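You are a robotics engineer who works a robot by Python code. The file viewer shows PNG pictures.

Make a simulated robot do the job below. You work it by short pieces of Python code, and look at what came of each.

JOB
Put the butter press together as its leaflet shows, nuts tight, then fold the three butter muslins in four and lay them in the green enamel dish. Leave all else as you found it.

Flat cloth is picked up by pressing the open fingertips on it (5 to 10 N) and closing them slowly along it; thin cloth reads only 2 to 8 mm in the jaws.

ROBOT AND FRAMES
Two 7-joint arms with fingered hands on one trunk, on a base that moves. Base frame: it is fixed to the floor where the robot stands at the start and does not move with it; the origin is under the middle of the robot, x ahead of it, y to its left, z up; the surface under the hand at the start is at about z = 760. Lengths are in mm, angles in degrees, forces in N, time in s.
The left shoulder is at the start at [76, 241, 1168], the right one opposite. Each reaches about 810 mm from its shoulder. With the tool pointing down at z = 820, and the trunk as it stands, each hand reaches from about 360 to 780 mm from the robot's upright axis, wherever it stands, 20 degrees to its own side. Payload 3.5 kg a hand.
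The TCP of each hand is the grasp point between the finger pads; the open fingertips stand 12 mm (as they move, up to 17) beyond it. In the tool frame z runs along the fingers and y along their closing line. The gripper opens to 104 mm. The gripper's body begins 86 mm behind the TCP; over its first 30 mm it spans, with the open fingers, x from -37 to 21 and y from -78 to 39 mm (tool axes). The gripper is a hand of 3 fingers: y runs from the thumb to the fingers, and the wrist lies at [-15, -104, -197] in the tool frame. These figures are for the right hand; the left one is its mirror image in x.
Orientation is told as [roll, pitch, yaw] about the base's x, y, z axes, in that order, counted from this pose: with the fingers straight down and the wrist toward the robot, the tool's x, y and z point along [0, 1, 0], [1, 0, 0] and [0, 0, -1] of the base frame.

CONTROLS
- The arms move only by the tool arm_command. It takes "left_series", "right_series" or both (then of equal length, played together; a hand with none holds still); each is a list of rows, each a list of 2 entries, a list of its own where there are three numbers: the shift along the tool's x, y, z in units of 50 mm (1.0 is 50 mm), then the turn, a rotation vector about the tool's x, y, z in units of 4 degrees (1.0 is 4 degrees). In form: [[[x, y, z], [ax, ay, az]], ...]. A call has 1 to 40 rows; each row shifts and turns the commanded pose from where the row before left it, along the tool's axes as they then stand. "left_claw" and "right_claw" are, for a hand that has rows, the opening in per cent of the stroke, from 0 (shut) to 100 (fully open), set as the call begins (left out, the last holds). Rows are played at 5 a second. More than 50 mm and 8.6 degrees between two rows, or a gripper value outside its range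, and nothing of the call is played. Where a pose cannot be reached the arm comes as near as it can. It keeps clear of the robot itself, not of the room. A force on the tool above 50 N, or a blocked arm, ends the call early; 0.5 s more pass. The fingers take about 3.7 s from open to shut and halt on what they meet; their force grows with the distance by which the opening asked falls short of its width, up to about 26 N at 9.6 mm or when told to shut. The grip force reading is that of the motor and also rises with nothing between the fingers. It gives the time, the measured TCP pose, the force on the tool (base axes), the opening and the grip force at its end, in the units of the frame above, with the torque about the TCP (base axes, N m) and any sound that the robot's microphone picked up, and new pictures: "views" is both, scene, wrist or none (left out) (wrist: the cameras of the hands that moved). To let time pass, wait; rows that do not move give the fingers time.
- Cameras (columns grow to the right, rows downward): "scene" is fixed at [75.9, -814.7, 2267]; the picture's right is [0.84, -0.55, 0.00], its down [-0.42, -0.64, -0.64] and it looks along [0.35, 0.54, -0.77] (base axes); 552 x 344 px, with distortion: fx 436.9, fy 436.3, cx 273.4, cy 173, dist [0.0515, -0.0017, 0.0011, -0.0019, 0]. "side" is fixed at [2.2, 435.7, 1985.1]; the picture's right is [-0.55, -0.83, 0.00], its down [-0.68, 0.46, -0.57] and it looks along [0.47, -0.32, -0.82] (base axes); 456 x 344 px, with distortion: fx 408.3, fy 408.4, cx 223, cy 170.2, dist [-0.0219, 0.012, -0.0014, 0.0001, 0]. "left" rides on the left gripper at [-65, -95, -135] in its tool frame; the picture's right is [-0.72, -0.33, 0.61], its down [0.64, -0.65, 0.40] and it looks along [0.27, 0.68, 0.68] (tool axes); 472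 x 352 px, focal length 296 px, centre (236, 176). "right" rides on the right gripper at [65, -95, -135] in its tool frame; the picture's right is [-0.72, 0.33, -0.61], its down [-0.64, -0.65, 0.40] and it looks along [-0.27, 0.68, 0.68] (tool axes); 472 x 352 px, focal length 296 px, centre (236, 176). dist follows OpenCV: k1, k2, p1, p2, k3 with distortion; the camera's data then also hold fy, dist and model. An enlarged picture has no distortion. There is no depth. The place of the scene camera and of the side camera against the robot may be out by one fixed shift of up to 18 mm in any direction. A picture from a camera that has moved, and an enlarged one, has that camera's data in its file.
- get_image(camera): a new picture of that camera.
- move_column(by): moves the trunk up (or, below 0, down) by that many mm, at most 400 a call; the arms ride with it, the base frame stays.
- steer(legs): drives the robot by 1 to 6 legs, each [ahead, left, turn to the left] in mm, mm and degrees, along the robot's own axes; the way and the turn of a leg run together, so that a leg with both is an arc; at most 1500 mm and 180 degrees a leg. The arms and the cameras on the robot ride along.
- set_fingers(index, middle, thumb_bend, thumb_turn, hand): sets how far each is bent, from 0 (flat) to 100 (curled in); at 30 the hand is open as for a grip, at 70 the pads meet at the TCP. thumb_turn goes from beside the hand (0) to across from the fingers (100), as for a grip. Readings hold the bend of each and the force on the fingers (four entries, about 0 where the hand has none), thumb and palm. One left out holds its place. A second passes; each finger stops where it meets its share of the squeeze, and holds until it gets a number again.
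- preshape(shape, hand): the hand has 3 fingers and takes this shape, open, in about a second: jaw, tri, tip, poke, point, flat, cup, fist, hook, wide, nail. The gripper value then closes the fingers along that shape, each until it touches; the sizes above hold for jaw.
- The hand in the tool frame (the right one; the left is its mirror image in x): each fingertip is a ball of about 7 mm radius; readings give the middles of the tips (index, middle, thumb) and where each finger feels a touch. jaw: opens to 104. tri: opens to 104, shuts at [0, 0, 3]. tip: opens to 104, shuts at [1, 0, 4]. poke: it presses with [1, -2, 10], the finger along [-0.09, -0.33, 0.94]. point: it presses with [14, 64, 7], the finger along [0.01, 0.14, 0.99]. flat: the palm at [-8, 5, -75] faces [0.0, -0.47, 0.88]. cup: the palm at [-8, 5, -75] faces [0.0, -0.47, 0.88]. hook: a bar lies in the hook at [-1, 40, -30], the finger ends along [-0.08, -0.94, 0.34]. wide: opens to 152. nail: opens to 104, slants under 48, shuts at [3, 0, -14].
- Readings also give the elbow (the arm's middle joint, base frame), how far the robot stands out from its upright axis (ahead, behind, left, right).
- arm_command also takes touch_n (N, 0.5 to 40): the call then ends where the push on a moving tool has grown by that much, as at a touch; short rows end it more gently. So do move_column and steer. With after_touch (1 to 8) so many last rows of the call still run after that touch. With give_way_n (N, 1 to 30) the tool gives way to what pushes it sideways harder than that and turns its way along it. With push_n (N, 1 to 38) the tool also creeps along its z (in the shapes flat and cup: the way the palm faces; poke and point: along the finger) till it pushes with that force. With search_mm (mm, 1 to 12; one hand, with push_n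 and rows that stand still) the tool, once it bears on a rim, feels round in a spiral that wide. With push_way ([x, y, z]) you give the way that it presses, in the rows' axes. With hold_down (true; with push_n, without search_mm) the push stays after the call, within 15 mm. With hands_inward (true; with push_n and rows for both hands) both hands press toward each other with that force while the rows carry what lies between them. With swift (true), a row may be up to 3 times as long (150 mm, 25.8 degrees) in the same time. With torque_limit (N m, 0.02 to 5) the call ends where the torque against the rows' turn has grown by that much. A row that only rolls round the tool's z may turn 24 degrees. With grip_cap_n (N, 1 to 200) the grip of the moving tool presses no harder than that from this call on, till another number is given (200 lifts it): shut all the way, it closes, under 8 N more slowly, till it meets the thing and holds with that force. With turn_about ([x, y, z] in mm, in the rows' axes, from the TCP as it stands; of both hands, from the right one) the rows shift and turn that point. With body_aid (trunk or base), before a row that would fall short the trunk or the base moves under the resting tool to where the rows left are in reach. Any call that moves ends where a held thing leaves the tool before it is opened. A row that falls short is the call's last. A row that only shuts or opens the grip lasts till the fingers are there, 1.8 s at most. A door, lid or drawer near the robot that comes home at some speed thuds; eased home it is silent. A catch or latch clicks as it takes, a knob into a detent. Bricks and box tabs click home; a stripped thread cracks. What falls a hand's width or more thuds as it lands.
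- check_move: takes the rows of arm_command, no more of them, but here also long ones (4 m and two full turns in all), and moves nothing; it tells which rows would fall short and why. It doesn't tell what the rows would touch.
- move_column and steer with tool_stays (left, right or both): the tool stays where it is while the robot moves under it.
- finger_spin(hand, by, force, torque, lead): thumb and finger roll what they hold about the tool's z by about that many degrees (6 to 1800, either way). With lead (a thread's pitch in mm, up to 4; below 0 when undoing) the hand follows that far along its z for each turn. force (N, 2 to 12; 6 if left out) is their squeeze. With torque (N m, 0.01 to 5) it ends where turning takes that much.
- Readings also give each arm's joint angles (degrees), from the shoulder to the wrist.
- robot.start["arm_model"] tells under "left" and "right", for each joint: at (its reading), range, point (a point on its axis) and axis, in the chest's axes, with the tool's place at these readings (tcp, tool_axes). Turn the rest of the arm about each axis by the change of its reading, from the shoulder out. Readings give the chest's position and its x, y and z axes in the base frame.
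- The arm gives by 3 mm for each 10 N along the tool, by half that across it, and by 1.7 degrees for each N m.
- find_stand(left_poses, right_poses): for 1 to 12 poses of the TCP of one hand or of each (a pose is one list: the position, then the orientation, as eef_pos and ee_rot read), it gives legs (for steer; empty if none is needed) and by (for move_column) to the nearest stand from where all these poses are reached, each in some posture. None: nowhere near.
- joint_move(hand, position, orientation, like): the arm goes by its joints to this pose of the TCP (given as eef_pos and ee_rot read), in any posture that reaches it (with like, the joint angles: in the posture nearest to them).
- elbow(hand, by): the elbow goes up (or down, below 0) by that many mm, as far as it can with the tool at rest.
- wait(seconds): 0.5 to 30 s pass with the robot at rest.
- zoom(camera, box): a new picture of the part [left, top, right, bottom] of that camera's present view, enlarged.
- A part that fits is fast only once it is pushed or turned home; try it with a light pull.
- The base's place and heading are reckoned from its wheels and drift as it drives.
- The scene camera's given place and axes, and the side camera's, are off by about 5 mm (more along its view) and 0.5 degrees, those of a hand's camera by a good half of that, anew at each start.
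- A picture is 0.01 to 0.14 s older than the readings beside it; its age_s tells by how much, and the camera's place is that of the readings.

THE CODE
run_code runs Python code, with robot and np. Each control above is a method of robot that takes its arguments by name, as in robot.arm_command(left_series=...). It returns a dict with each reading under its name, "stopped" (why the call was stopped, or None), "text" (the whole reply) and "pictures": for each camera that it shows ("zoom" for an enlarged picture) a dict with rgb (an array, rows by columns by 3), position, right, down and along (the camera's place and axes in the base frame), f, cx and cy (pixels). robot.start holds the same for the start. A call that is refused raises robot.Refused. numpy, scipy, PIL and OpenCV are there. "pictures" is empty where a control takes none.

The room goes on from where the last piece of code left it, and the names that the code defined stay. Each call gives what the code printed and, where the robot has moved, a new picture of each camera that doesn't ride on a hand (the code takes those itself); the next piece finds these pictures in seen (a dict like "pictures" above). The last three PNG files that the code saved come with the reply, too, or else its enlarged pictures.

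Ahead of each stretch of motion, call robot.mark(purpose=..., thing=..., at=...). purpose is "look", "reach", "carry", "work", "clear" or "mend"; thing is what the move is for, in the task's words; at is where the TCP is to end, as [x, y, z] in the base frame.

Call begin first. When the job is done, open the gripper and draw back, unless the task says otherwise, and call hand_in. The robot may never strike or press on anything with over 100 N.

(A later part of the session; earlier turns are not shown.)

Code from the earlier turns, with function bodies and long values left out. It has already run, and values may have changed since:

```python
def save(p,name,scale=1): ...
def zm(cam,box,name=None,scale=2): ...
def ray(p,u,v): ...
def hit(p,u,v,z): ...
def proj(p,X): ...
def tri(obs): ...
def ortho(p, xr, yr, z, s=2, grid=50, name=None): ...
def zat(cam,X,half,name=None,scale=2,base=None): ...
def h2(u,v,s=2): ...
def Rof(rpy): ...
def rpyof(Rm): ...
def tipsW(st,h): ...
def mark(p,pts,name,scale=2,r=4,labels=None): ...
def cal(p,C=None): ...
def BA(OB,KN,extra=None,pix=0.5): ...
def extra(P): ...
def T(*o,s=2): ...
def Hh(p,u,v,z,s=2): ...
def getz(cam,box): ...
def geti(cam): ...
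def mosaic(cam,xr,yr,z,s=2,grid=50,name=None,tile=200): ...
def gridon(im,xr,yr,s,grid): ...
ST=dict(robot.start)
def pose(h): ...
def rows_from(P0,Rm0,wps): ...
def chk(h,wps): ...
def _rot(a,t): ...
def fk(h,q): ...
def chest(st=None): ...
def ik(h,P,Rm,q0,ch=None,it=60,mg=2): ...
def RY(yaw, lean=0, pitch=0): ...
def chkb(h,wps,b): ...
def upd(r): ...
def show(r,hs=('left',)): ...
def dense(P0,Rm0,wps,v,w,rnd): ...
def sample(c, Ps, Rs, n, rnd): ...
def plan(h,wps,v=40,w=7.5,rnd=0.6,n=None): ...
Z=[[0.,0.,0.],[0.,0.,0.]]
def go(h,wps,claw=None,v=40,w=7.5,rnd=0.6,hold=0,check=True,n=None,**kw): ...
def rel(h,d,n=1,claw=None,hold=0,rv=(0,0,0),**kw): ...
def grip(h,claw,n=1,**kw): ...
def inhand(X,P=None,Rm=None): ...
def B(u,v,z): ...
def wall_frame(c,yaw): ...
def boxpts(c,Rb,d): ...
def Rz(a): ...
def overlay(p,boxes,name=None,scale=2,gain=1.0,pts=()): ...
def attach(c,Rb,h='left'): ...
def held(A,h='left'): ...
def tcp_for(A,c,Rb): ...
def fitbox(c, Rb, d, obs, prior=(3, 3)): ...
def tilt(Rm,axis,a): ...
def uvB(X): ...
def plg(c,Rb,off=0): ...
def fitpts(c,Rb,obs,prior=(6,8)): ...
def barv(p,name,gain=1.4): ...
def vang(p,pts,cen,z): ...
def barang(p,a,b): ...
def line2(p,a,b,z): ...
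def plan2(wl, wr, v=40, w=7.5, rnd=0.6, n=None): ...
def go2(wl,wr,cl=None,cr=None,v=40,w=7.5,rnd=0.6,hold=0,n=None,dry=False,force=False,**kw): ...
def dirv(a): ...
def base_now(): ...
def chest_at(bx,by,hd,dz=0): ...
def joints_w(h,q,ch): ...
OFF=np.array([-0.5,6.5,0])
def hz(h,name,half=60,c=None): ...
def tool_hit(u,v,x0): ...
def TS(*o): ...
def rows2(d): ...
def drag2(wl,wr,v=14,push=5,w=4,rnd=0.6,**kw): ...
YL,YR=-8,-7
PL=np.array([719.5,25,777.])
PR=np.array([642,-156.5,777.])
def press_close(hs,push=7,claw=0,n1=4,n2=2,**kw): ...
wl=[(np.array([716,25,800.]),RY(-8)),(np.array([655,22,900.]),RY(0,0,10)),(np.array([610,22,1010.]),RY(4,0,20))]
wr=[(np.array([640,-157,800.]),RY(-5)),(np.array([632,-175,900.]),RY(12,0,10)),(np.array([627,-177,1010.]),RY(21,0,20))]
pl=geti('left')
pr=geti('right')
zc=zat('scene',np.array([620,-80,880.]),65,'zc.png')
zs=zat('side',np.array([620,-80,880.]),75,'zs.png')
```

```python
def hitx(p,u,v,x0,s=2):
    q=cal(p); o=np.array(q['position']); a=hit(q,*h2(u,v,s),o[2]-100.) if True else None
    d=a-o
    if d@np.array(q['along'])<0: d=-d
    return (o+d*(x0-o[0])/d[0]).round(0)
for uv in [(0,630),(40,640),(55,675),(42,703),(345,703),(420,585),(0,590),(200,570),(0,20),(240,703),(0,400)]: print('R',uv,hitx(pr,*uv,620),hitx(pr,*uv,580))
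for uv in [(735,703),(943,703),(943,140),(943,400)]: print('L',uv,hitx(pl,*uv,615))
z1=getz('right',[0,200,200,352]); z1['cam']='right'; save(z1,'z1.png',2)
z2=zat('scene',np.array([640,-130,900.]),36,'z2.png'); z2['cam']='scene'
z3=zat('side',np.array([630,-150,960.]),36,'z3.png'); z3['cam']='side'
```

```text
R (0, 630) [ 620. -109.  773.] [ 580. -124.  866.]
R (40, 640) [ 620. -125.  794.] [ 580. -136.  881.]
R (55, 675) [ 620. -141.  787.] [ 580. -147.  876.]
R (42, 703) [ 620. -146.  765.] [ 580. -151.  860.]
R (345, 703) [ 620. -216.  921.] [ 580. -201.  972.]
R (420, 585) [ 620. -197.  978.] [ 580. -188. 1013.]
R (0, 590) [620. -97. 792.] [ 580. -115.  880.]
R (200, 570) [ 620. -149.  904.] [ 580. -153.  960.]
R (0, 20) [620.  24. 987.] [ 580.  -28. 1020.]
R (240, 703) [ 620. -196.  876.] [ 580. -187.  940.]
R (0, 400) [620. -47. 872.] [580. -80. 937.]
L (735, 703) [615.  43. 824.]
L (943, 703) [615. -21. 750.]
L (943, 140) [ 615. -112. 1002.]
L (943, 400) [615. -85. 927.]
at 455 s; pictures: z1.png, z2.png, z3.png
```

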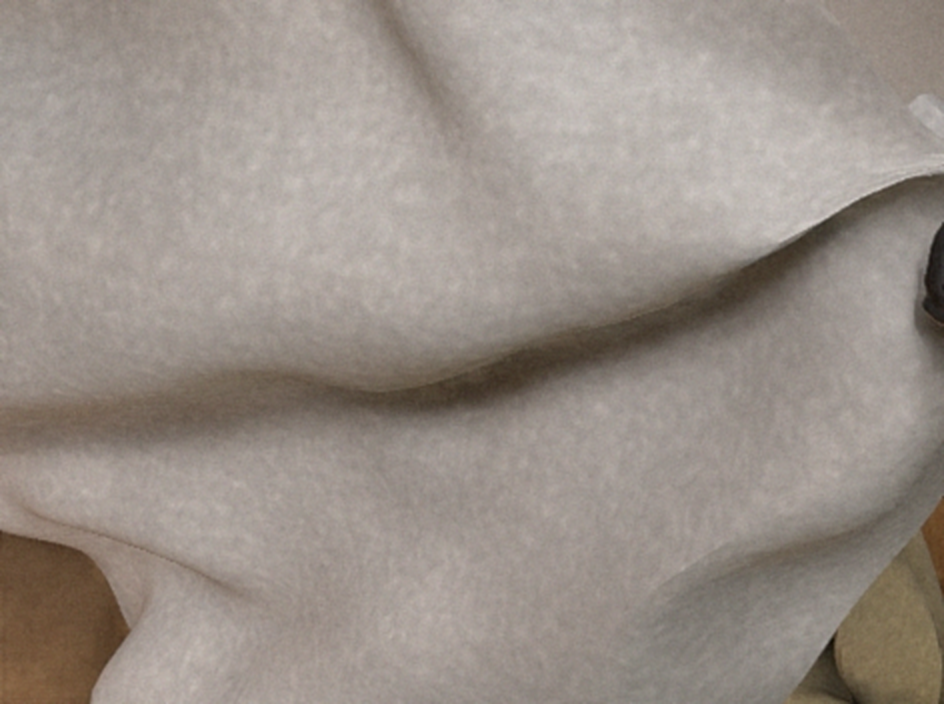

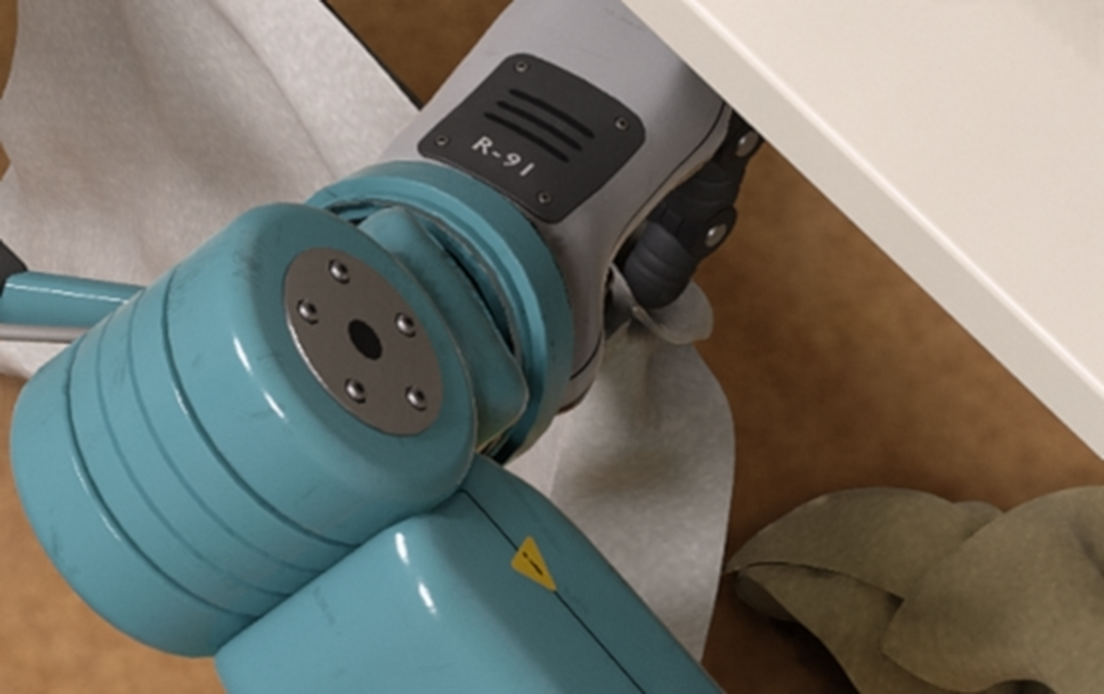

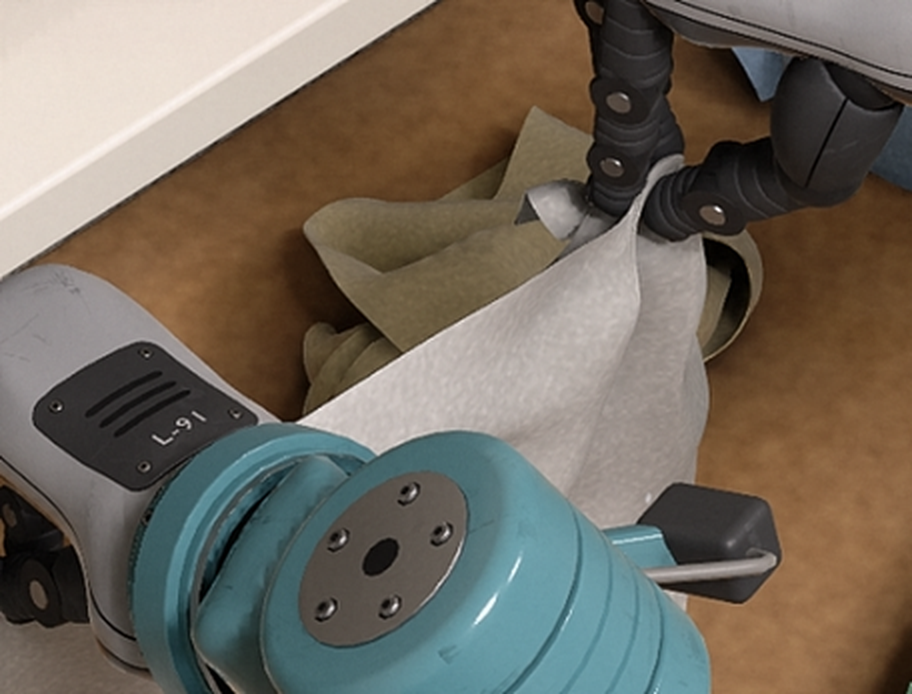

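```python
wl=[(np.array([540,22,1060.]),RY(6,0,20)),(np.array([488,22,1105.]),RY(8,0,15))]
wr=[(np.array([565,-176,1060.]),RY(24,0,20)),(np.array([518,-176,1105.]),RY(28,0,15))]
for h,w_ in (('left',wl),('right',wr)):
    q,e,er,el=ik(h,*w_[-1],ST[h+'_joint angles']); print(h,q.round(0),round(e,1),round(er,1),joints_w(h,q,chest()).round(0)[[3,5,6]].tolist())
S=go2(wl,wr,v=22,dry=True)
if S is not None:
    robot.mark(purpose='work',thing='grey butter muslin',at=[488.,22.,1105.])
    r=go2(wl,wr,v=22,w=6,hold=2)
    pl=geti('left'); pr=geti('right'); save(pr,'r.png',2)
    zc=zat('scene',np.array([520,-80,880.]),80,'zc.png'); zc['cam']='scene'
    zs=zat('side',np.array([520,-80,880.]),90,'zs.png'); zs['cam']='side'
```

```text
left [122.  39. -68. 123.  70. -94.  70.] 0.0 0.0 [[234.0, 255.0, 1166.0], [335.0, 16.0, 1268.0], [378.0, 22.0, 1235.0]]
right [ 114.   31.  -55.  128.   67. -112.   76.] 0.1 0.0 [[522.0, -472.0, 1140.0], [391.0, -261.0, 1268.0], [429.0, -240.0, 1235.0]]
ok 10 rows
t 457.6 stopped: None
left pos [487.7, 22.0, 1104.4] rot [0.0, -15.1, 7.7] F [-0.4, -0.7, 0.0] T [-0.07, -0.05, -0.08] gap 0.0 gf 26.0 tips [[-6.3, -0.1, 2.8], [10.7, 1.1, 2.2], [2.3, -6.5, 1.3]] ff [0.1, 0.1, 0.0, 0.0, 0.1, 0.0] q [122.8, 39.2, -69.3, 123.0, 70.1, -93.0, 69.7]
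right pos [517.8, -176.6, 1104.7] rot [-0.2, -14.9, 28.3] F [-0.2, 1.3, -0.3] T [0.01, -0.01, -0.03] gap 0.0 gf 26.1 tips [[5.7, -1.6, 3.1], [-12.2, -1.4, 2.6], [0.4, -13.4, 2.2]] ff [0.1, 0.0, 0.0, 0.0, 0.0, 0.0] q [122.1, 34.9, -64.3, 128.3, 71.5, -103.3, 78.5]
left_mean force: [0.05, -0.86, -0.15] | right_mean force: [-0.06, 1.26, -0.34] | left joints allow a turn about the tool's z of: [210.0, -140.0] | right joints allow a turn about the tool's z of: [140.0, -220.0]
elbows [231.0, 257.0, 1169.0] [510.0, -495.0, 1172.0]
at 459 s; pictures: scene, side, r.png, zc.png, zs.png
```

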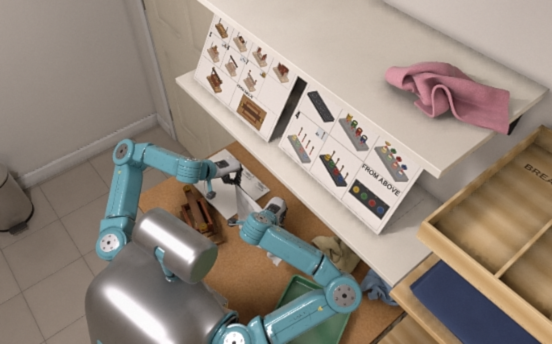

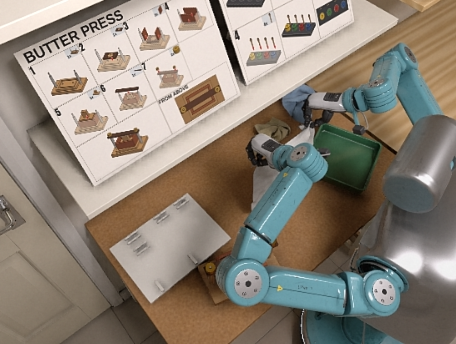

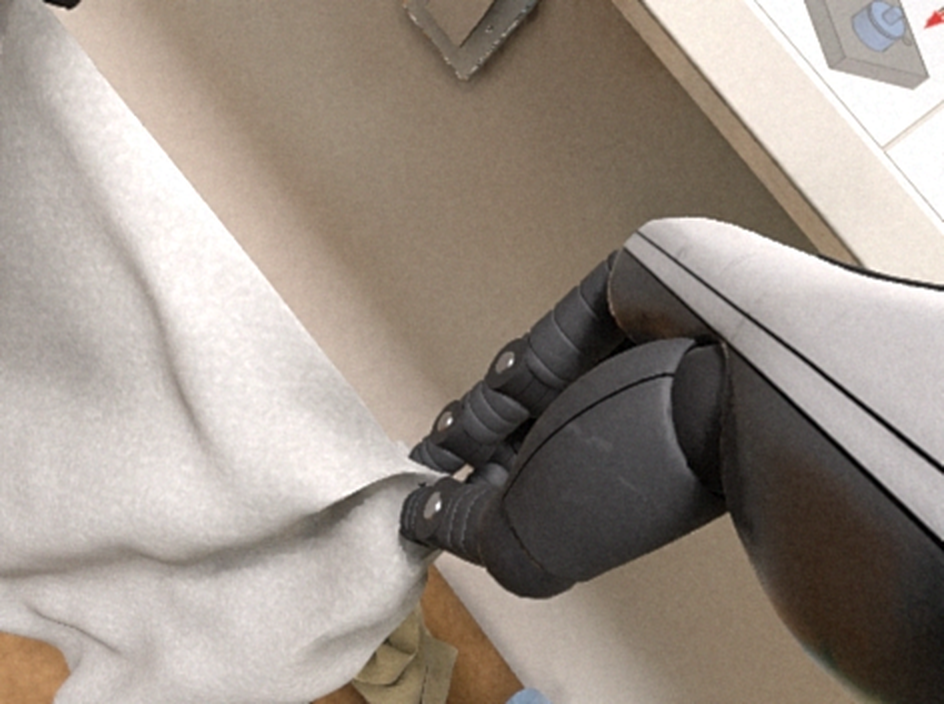

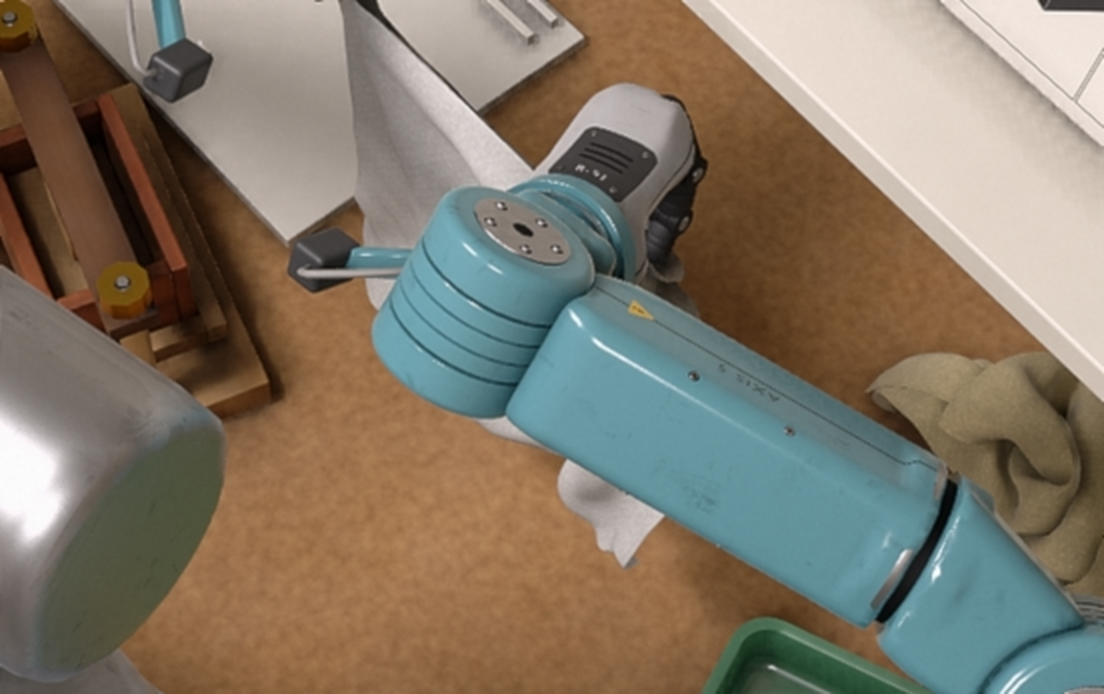

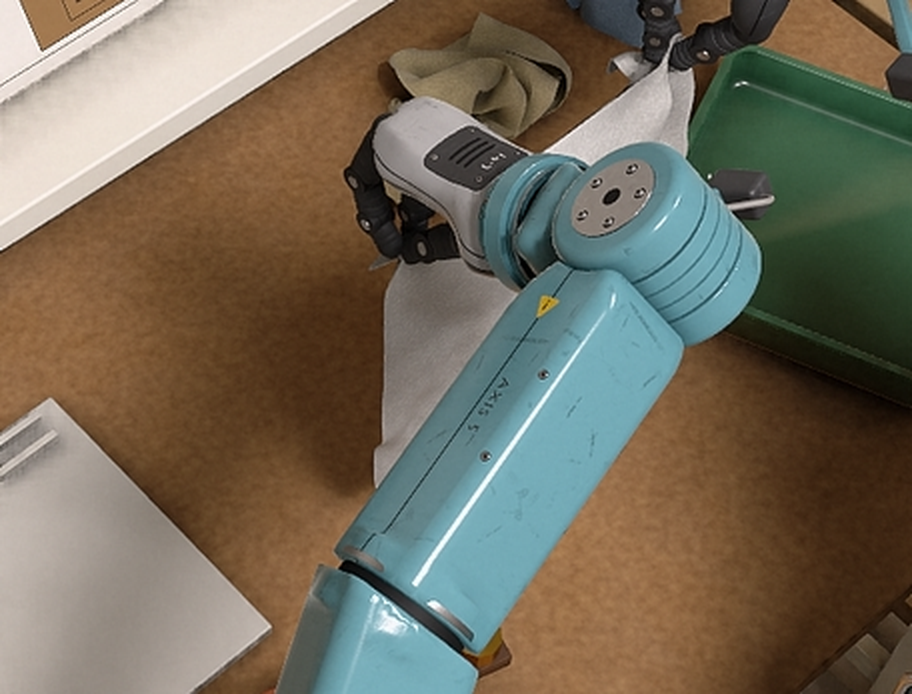

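```python
X=Hh(zc,600,500,850)
z2=zat('scene',X,22,'z2.png'); z2['cam']='scene'
z1=getz('right',[0,262,120,352]); z1['cam']='right'; save(z1,'z1.png',2)
save(pl,'l.png',2)
for uv in [(623,567),(560,490),(663,515),(480,425),(368,300),(357,200)]:
    print(uv,[(Hh(zc,*uv,z_)+OFF).round(0).tolist() for z_ in (761,820,860)])
```

```text
(623, 567) [[521.0, -166.0, 761.0], [504.0, -191.0, 820.0], [492.0, -208.0, 860.0]]
(560, 490) [[518.0, -108.0, 761.0], [501.0, -135.0, 820.0], [489.0, -154.0, 860.0]]
(663, 515) [[557.0, -152.0, 761.0], [538.0, -177.0, 820.0], [526.0, -195.0, 860.0]]
(480, 425) [[503.0, -49.0, 761.0], [486.0, -78.0, 820.0], [475.0, -98.0, 860.0]]
(368, 300) [[492.0, 57.0, 761.0], [476.0, 23.0, 820.0], [465.0, 0.0, 860.0]]
(357, 200) [[522.0, 121.0, 761.0], [505.0, 84.0, 820.0], [493.0, 60.0, 860.0]]
at 459 s; pictures: z2.png, z1.png, l.png
```

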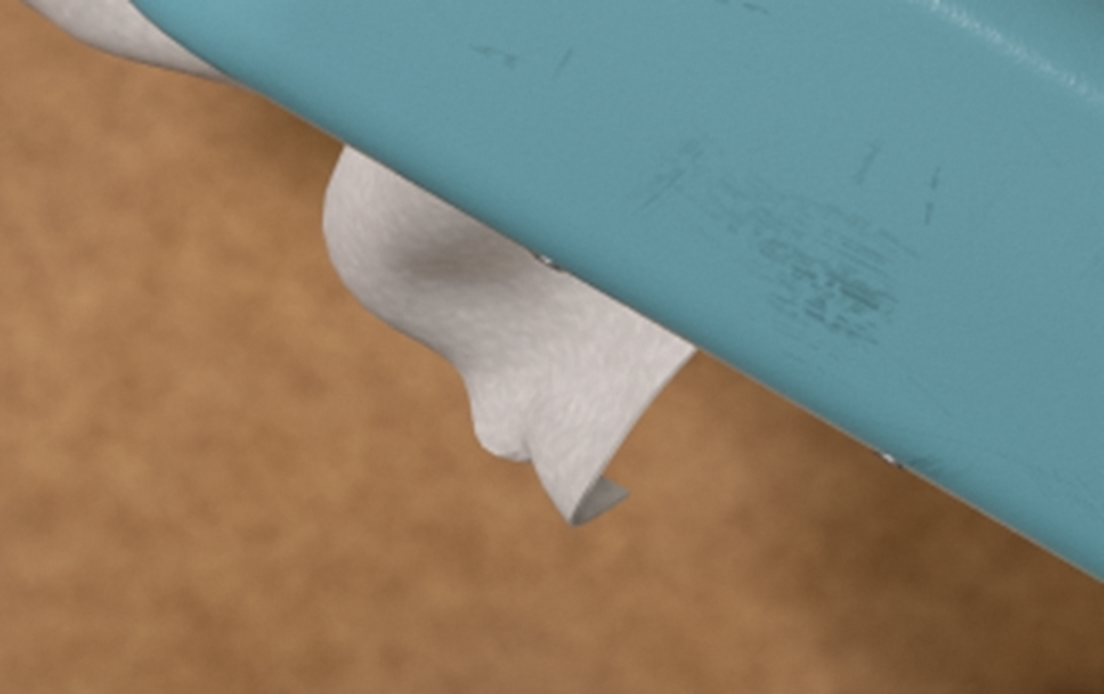

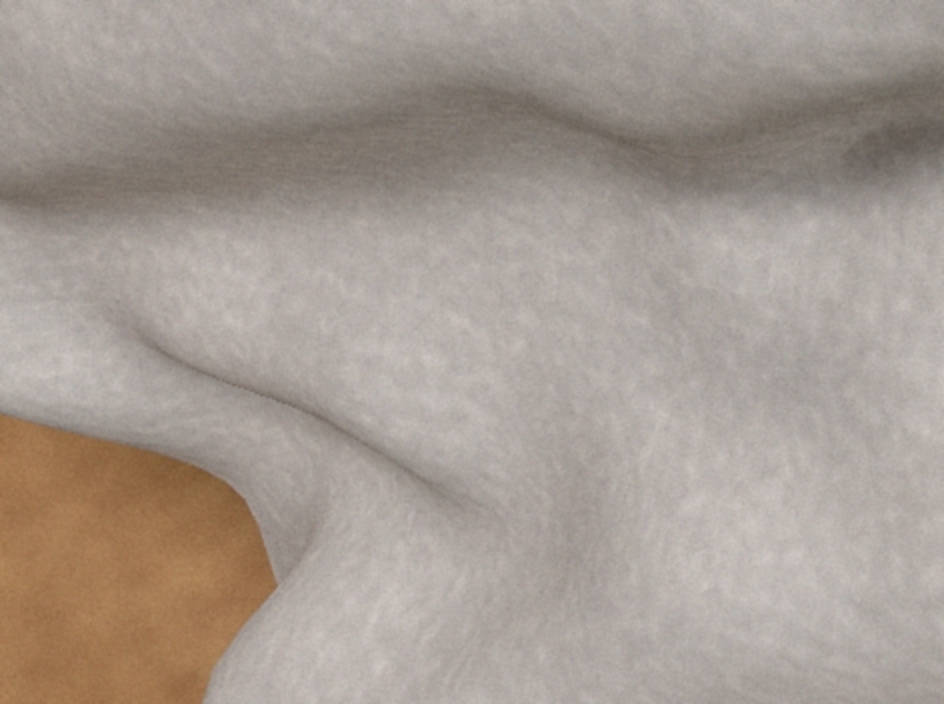

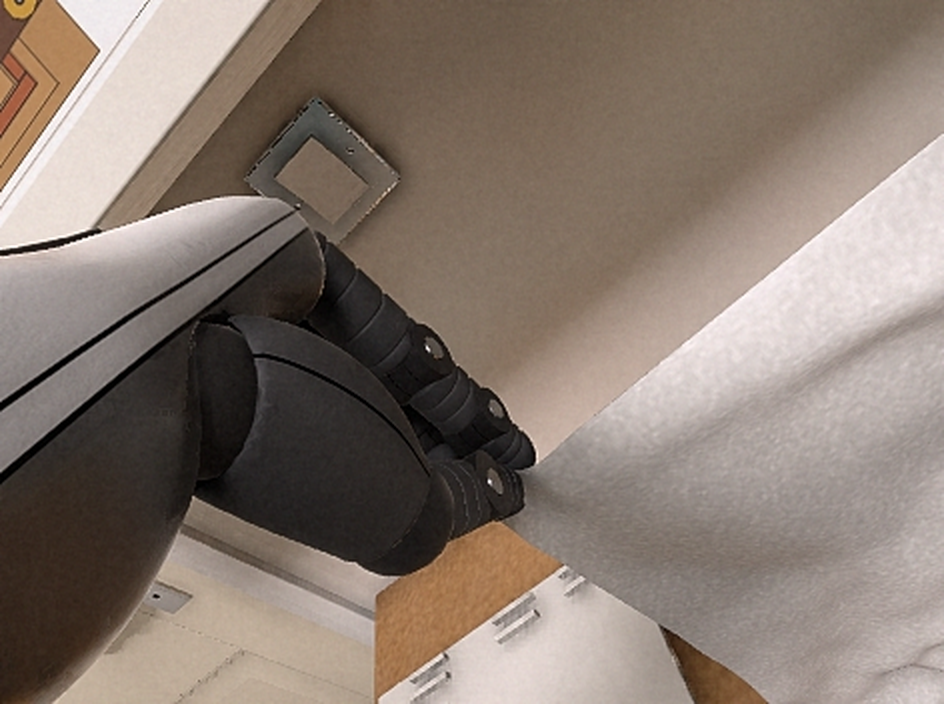

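```python
def pair(cx,cy,z,hd,sep,yl,yr,p):
    c=np.array([cx,cy,z],float); l=dirv(hd+90)*sep/2
    return (c+l,RY(yl,0,p)),(c-l,RY(yr,0,p))
W=[pair(560,-75,1088,0,200,0,22,40),pair(662,-72,1078,-10,200,-10,15,50),pair(650,-70,1030,-10,200,-10,15,42),pair(500,-62,878,-10,200,-10,28,15)]
wl=[w_[0] for w_ in W]; wr=[w_[1] for w_ in W]
def preview(wl,wr):
    for h,w_ in (('left',wl),('right',wr)):
        if w_ is None: continue
        q=ST[h+'_joint angles']
        for P_,R_ in w_:
            q,e,er,el=ik(h,P_,R_,q); print(h,np.round(P_),q.round(0),round(e,1),round(er,1),joints_w(h,q,chest()).round(0)[[3,5]].tolist())
preview(wl,wr)
S=go2(wl,wr,v=20,dry=True)
```

```text
left [ 560.   25. 1088.] [109.  45. -75. 129.  33. -71.  72.] 0.1 0.0 [[220.0, 278.0, 1106.0], [353.0, 40.0, 1172.0]]
left [ 679.   26. 1078.] [101.  37. -77. 103.  20. -38.  67.] 0.0 0.0 [[256.0, 254.0, 1069.0], [467.0, 79.0, 1125.0]]
left [ 667.   28. 1030.] [101.  38. -81. 104.  26. -40.  64.] 0.0 0.0 [[251.0, 258.0, 1071.0], [464.0, 80.0, 1107.0]]
left [517.  36. 878.] [ 99.  51. -92. 127.  40. -55.  62.] 0.0 0.0 [[192.0, 293.0, 1058.0], [370.0, 78.0, 1041.0]]
right [ 560. -175. 1088.] [ 117.   38.  -78.  142.   35. -105.   89.] 1.2 0.3 [[515.0, -505.0, 1143.0], [375.0, -265.0, 1173.0]]
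right [ 645. -170. 1078.] [112.  39. -88. 132.  12. -98.  89.] 0.0 0.0 [[519.0, -509.0, 1115.0], [438.0, -242.0, 1125.0]]
right [ 633. -168. 1030.] [109.  38. -88. 132.  17. -99.  91.] 0.0 0.0 [[522.0, -503.0, 1100.0], [434.0, -237.0, 1107.0]]
right [ 483. -160.  878.] [  93.   29.  -89.  142.   30. -104.   95.] 7.4 1.7 [[525.0, -460.0, 1027.0], [361.0, -234.0, 1044.0]]
CHECK: ['right hand would fall short: row 25 (row 25: joint 4 at its end (1 is at the shoulder); short by 7.0 mm and 1.0 degrees; the last pose is in reach with the trunk moved by 50.0 mm; with body_aid the robot looks for a place from which the rows are in reach)']
at 459 s; pictures: scene, side
```

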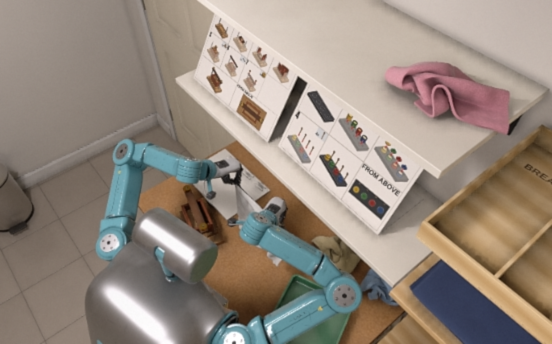

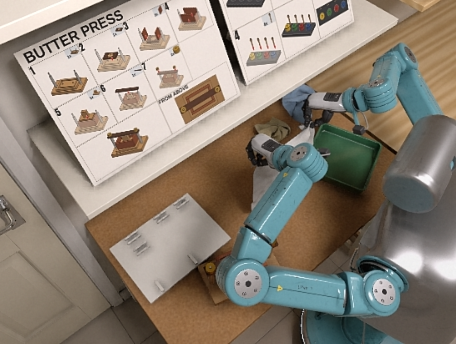

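```python
W=[pair(568,-75,1088,0,200,0,20,38),pair(662,-72,1078,-10,200,-10,15,48),pair(650,-70,1030,-10,200,-10,15,40),pair(500,-62,878,-10,200,-10,24,0)]
wl=[w_[0] for w_ in W]; wr=[w_[1] for w_ in W]
robot.mark(purpose='work',thing='grey butter muslin',at=[517.,36.,878.])
r=go2(wl,wr,v=18,w=6,rnd=0.9)
pl=geti('left'); pr=geti('right'); save(pr,'r.png',2)
m=mosaic('side',(440,800),(-300,160),761,2.1,20,'m.png',tile=190)
m=mosaic('scene',(440,800),(-300,160),761,2.1,20,'m2.png',tile=190)
```

```text
t 465.6 stopped: None
left pos [517.1, 37.3, 877.7] rot [0.1, -0.2, -9.9] F [-0.1, -2.7, -0.1] T [0.0, 0.06, -0.02] gap 0.0 gf 25.8 tips [[-6.2, -0.6, 2.9], [10.1, 2.4, 2.7], [2.8, -6.4, 0.5]] ff [0.1, 0.0, 0.1, 0.0, 0.0, 0.0] q [104.6, 44.1, -91.5, 116.8, 61.9, -62.9, 50.3]
right pos [482.2, -159.0, 877.6] rot [0.3, -0.3, 23.8] F [0.4, 3.0, 0.0] T [-0.02, -0.02, -0.05] gap 0.0 gf 26.6 tips [[5.5, -0.1, 3.0], [-12.2, -1.4, 2.6], [0.8, -13.2, 2.2]] ff [0.1, 0.0, 0.1, 0.1, 0.0, 0.1] q [101.0, 29.7, -88.2, 135.3, 51.2, -98.4, 98.0]
left joints allow a turn about the tool's z of: [190.0, -140.0] | right joints allow a turn about the tool's z of: [80.0, -250.0]
elbows [226.0, 275.0, 1080.0] [529.0, -460.0, 1065.0]
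at 466 s; pictures: scene, side, r.png, m.png, m2.png
```

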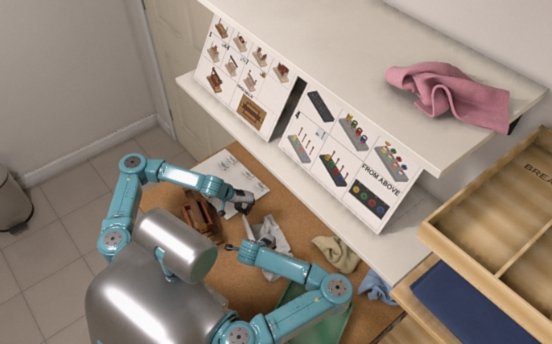

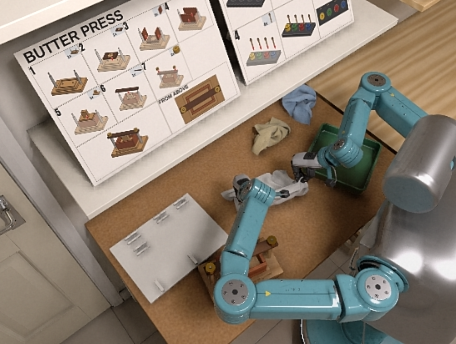

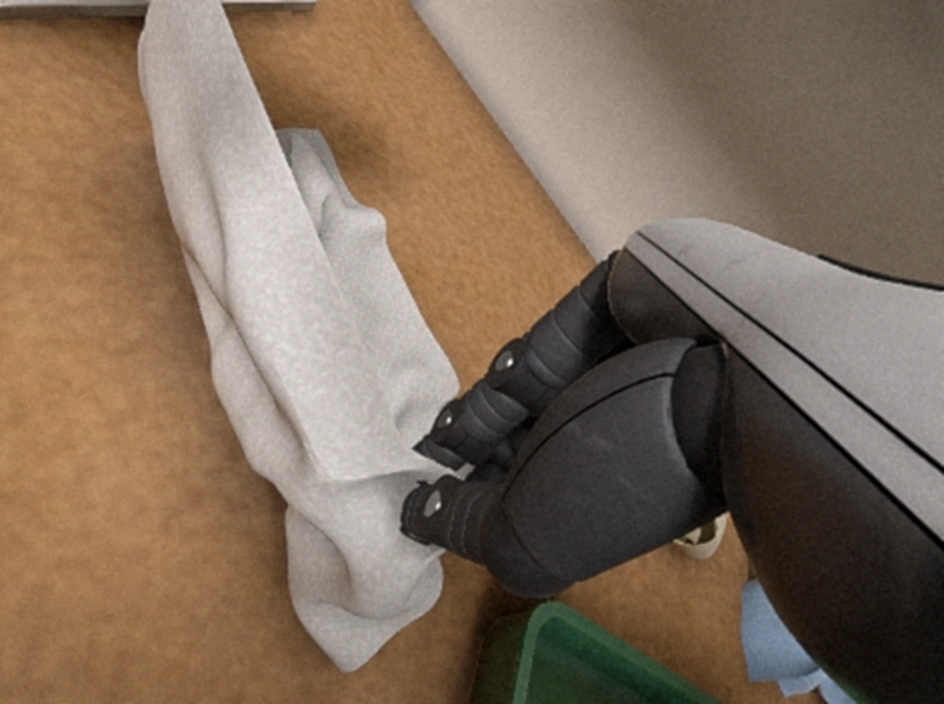

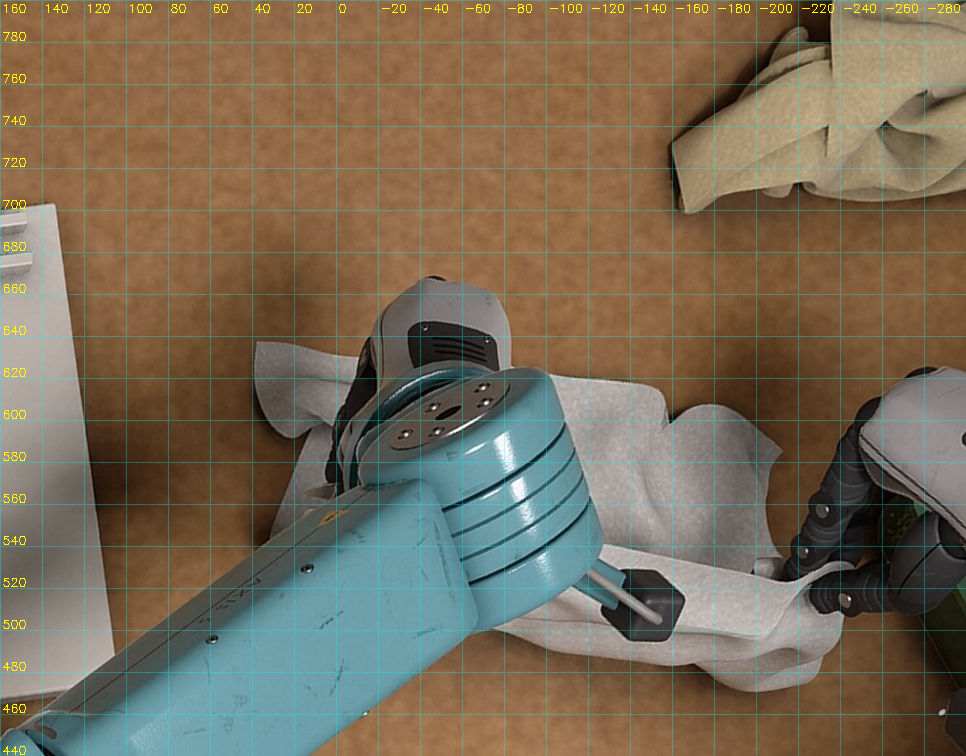

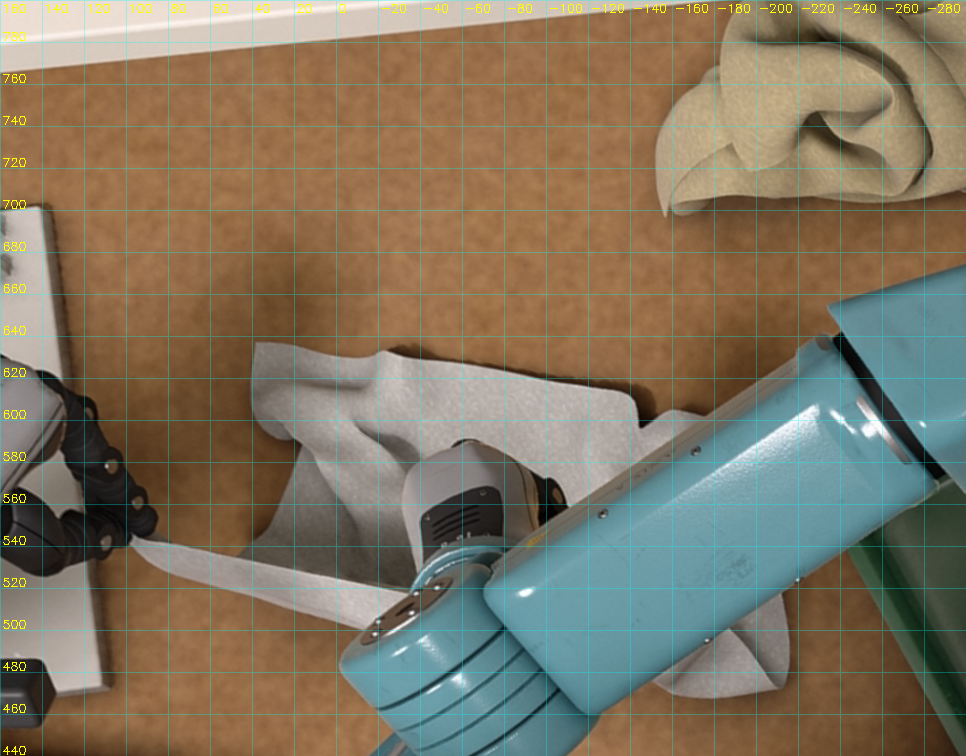

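```python
save(pl,'l.png',2)
z3=zat('side',np.array([520,-170,820.]),40,'z3.png'); z3['cam']='side'
z2=zat('scene',np.array([560,20,820.]),36,'z2.png'); z2['cam']='scene'
```

```text
at 466 s; pictures: l.png, z3.png, z2.png
```

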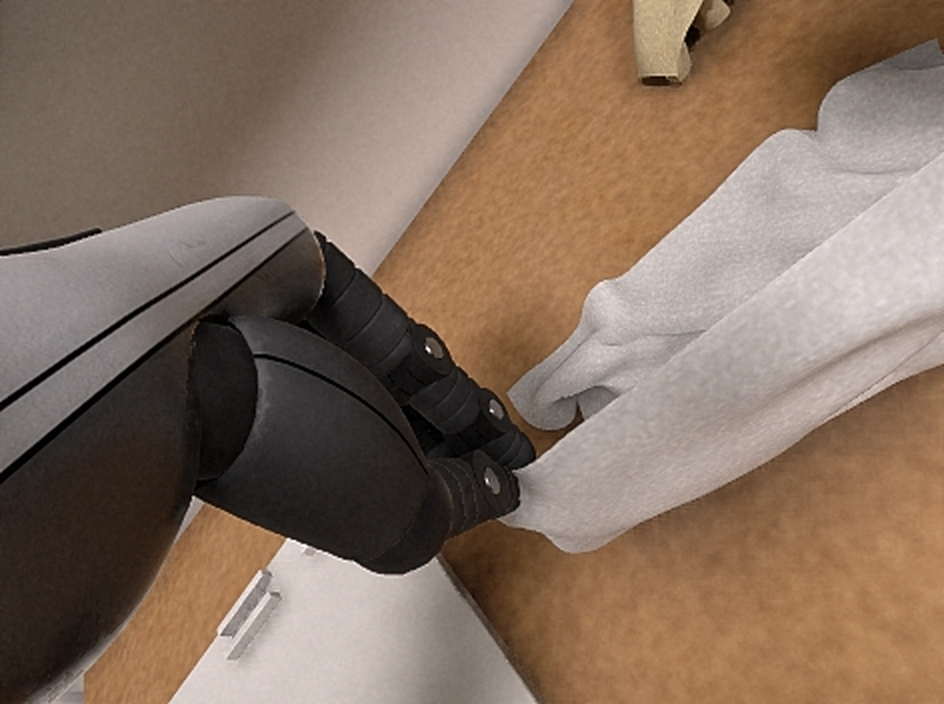

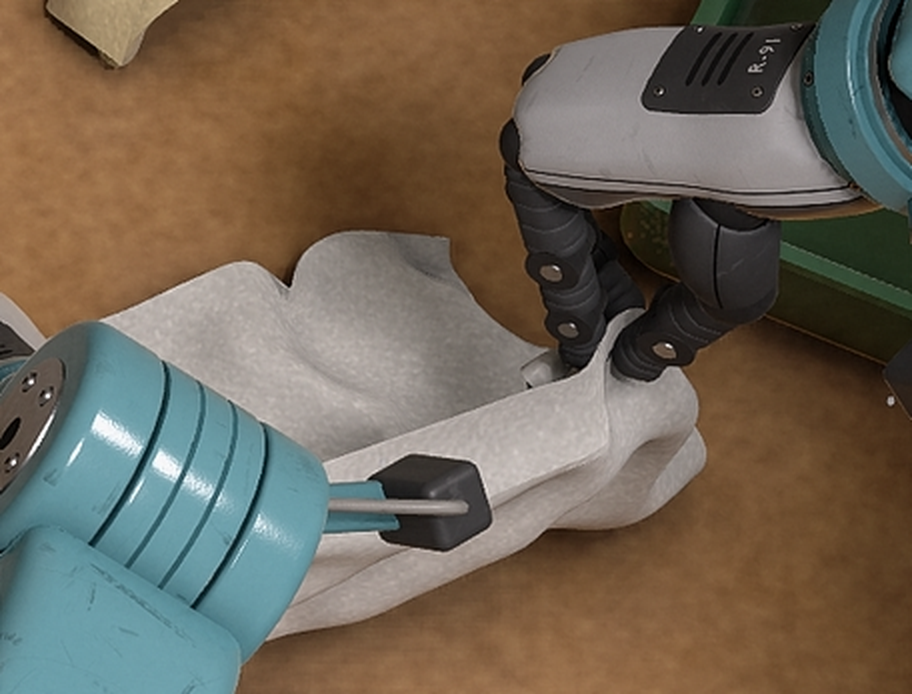

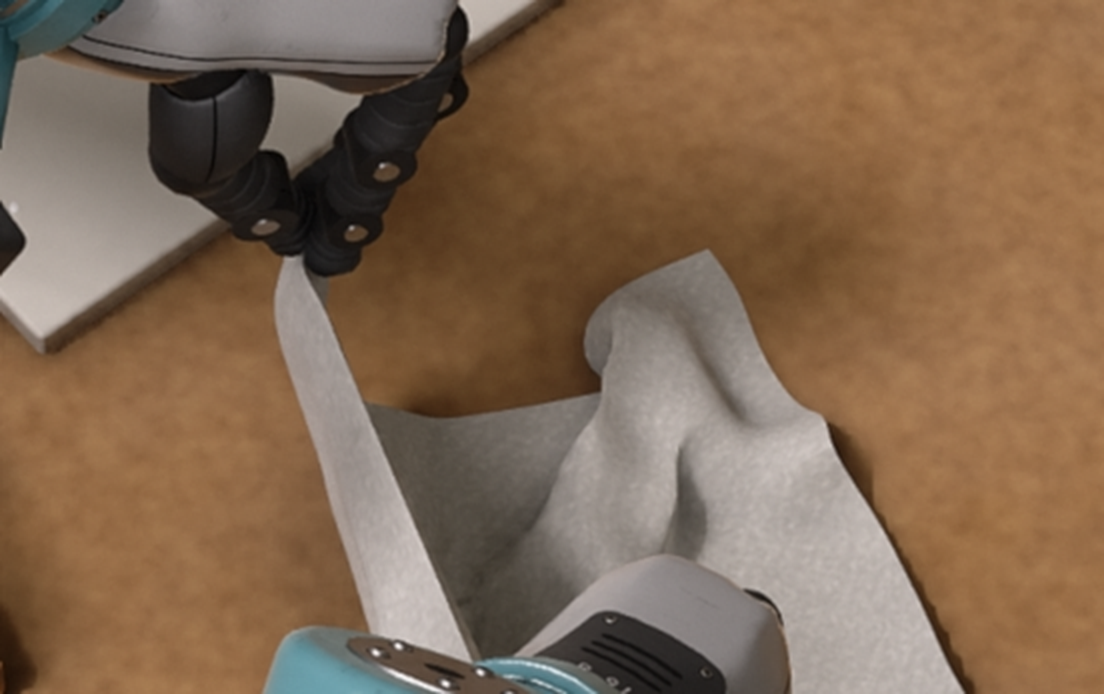

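```python
W=[pair(600,-60,985,0,198,0,22,22),pair(692,-52,1027,10,198,9,28,37),pair(674,-54,990,10,198,9,28,32),pair(505,-83,815,10,198,18,34,4),pair(447,-93,783,10,198,24,36,0)]
wl=[w_[0] for w_ in W]; wr=[w_[1] for w_ in W]
preview(wl,wr)
S=go2(wl,wr,v=[24,20,16,22,16],rnd=0.9,dry=True)
if S is not None:
    robot.mark(purpose='mend',thing='grey butter muslin',at=[430.,4.,783.])
    r=go2(wl,wr,v=[24,20,16,22,16],w=6,rnd=0.9)
    pl=geti('left'); pr=geti('right'); save(pr,'r.png',2)
    m=mosaic('side',(380,760),(-300,160),761,2.0,20,'m.png',tile=230)
    m=mosaic('scene',(380,760),(-300,160),761,2.0,20,'m2.png',tile=230)
```

```text
left [600.  39. 985.] [109.  40. -86. 113.  45. -63.  65.] 0.0 0.0 [[244.0, 262.0, 1102.0], [429.0, 54.0, 1129.0]]
left [ 675.   45. 1027.] [107.  31. -86. 102.  24. -64.  76.] 0.0 0.0 [[281.0, 231.0, 1095.0], [473.0, 29.0, 1122.0]]
left [657.  43. 990.] [105.  32. -87. 105.  26. -66.  76.] 0.0 0.0 [[277.0, 236.0, 1086.0], [464.0, 28.0, 1102.0]]
left [488.  14. 815.] [ 92.  36. -93. 126.  35. -88.  91.] 0.2 0.0 [[257.0, 247.0, 1024.0], [371.0, -8.0, 1004.0]]
left [430.   4. 783.] [ 87.  35. -96. 133.  33. -97. 102.] 0.1 0.0 [[251.0, 244.0, 999.0], [328.0, -24.0, 980.0]]
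right [ 600. -159.  985.] [110.  38. -85. 129.  40. -91.  86.] 0.0 0.0 [[521.0, -506.0, 1107.0], [447.0, -237.0, 1129.0]]
right [ 709. -149. 1027.] [108.  44. -86. 115.  25. -66.  77.] 0.0 0.0 [[513.0, -535.0, 1095.0], [538.0, -258.0, 1122.0]]
right [ 691. -151.  990.] [106.  44. -87. 117.  27. -68.  78.] 0.0 0.0 [[514.0, -535.0, 1087.0], [528.0, -255.0, 1102.0]]
right [ 522. -180.  815.] [ 94.  42. -96. 134.  34. -79.  84.] 0.1 0.0 [[513.0, -526.0, 1032.0], [433.0, -259.0, 1004.0]]
right [ 464. -190.  783.] [  89.   39. -100.  140.   30.  -84.   89.] 0.1 0.0 [[511.0, -514.0, 1009.0], [388.0, -264.0, 980.0]]
ok 35 rows
t 473.0 stopped: None
left pos [430.2, 4.9, 783.6] rot [0.2, 0.1, 23.7] F [0.2, -0.3, 0.6] T [0.0, 0.05, -0.07] gap 0.0 gf 26.1 tips [[-5.5, 0.0, 3.1], [9.8, 1.4, 2.8], [1.7, -4.8, 0.7]] ff [0.1, 0.0, 0.1, 0.1, 0.0, 0.1] q [87.3, 35.4, -95.9, 133.3, 33.2, -96.5, 101.5]
right pos [464.3, -191.7, 783.7] rot [-0.3, 0.1, 36.2] F [-0.4, 0.8, 1.0] T [-0.08, -0.04, -0.05] gap 0.0 gf 25.8 tips [[5.5, -0.6, 4.3], [-12.2, -1.4, 2.6], [0.8, -13.2, 2.2]] ff [0.0, 0.0, 0.0, 0.0, 0.0, 0.0] q [89.3, 39.4, -100.1, 139.7, 30.6, -84.7, 88.3]
left joints allow a turn about the tool's z of: [260.0, -70.0] | right joints allow a turn about the tool's z of: [80.0, -60.0]
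elbows [252.0, 245.0, 1000.0] [512.0, -514.0, 1009.0]
at 473 s; pictures: scene, side, r.png, m.png, m2.png
```

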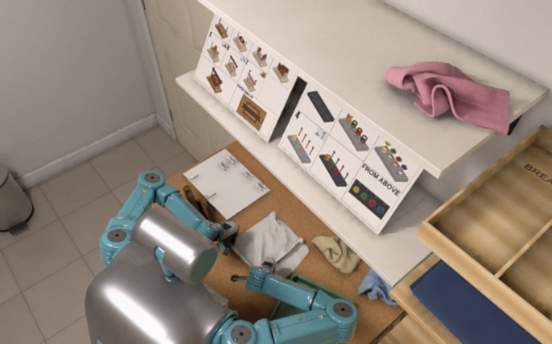

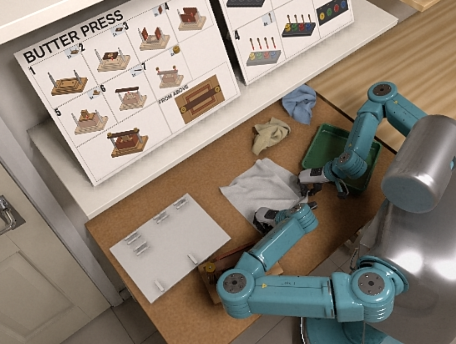

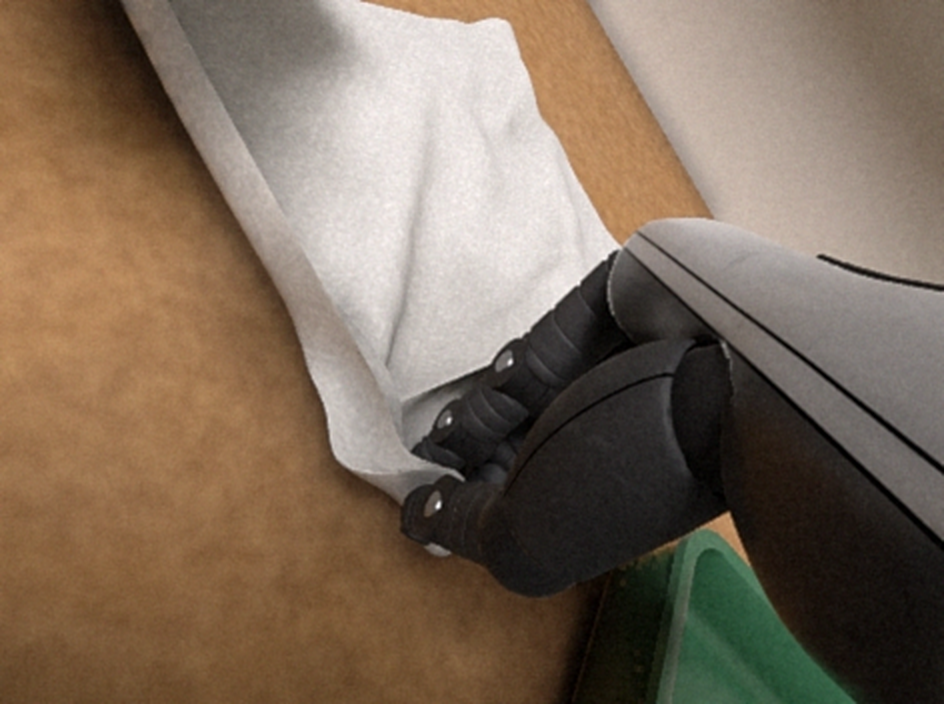

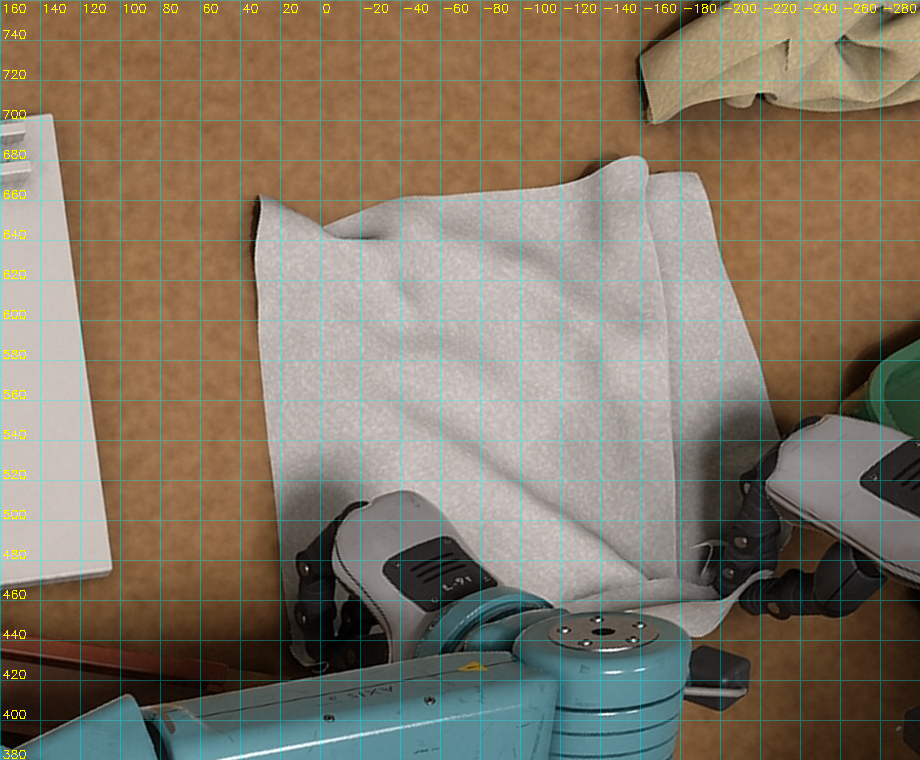

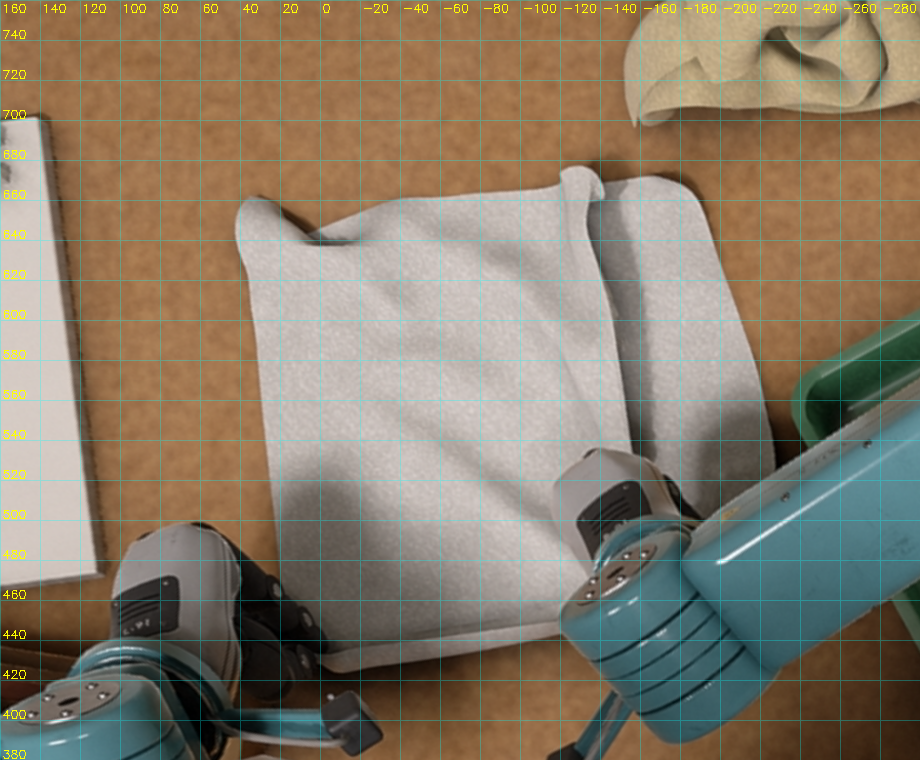

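```python
save(pl,'l.png',2)
z3=zat('side',np.array([640,10,770.]),20,'z3.png'); z3['cam']='side'
z2=zat('scene',np.array([650,-70,770.]),45,'z2.png'); z2['cam']='scene'
```

```text
at 473 s; pictures: l.png, z3.png, z2.png
```

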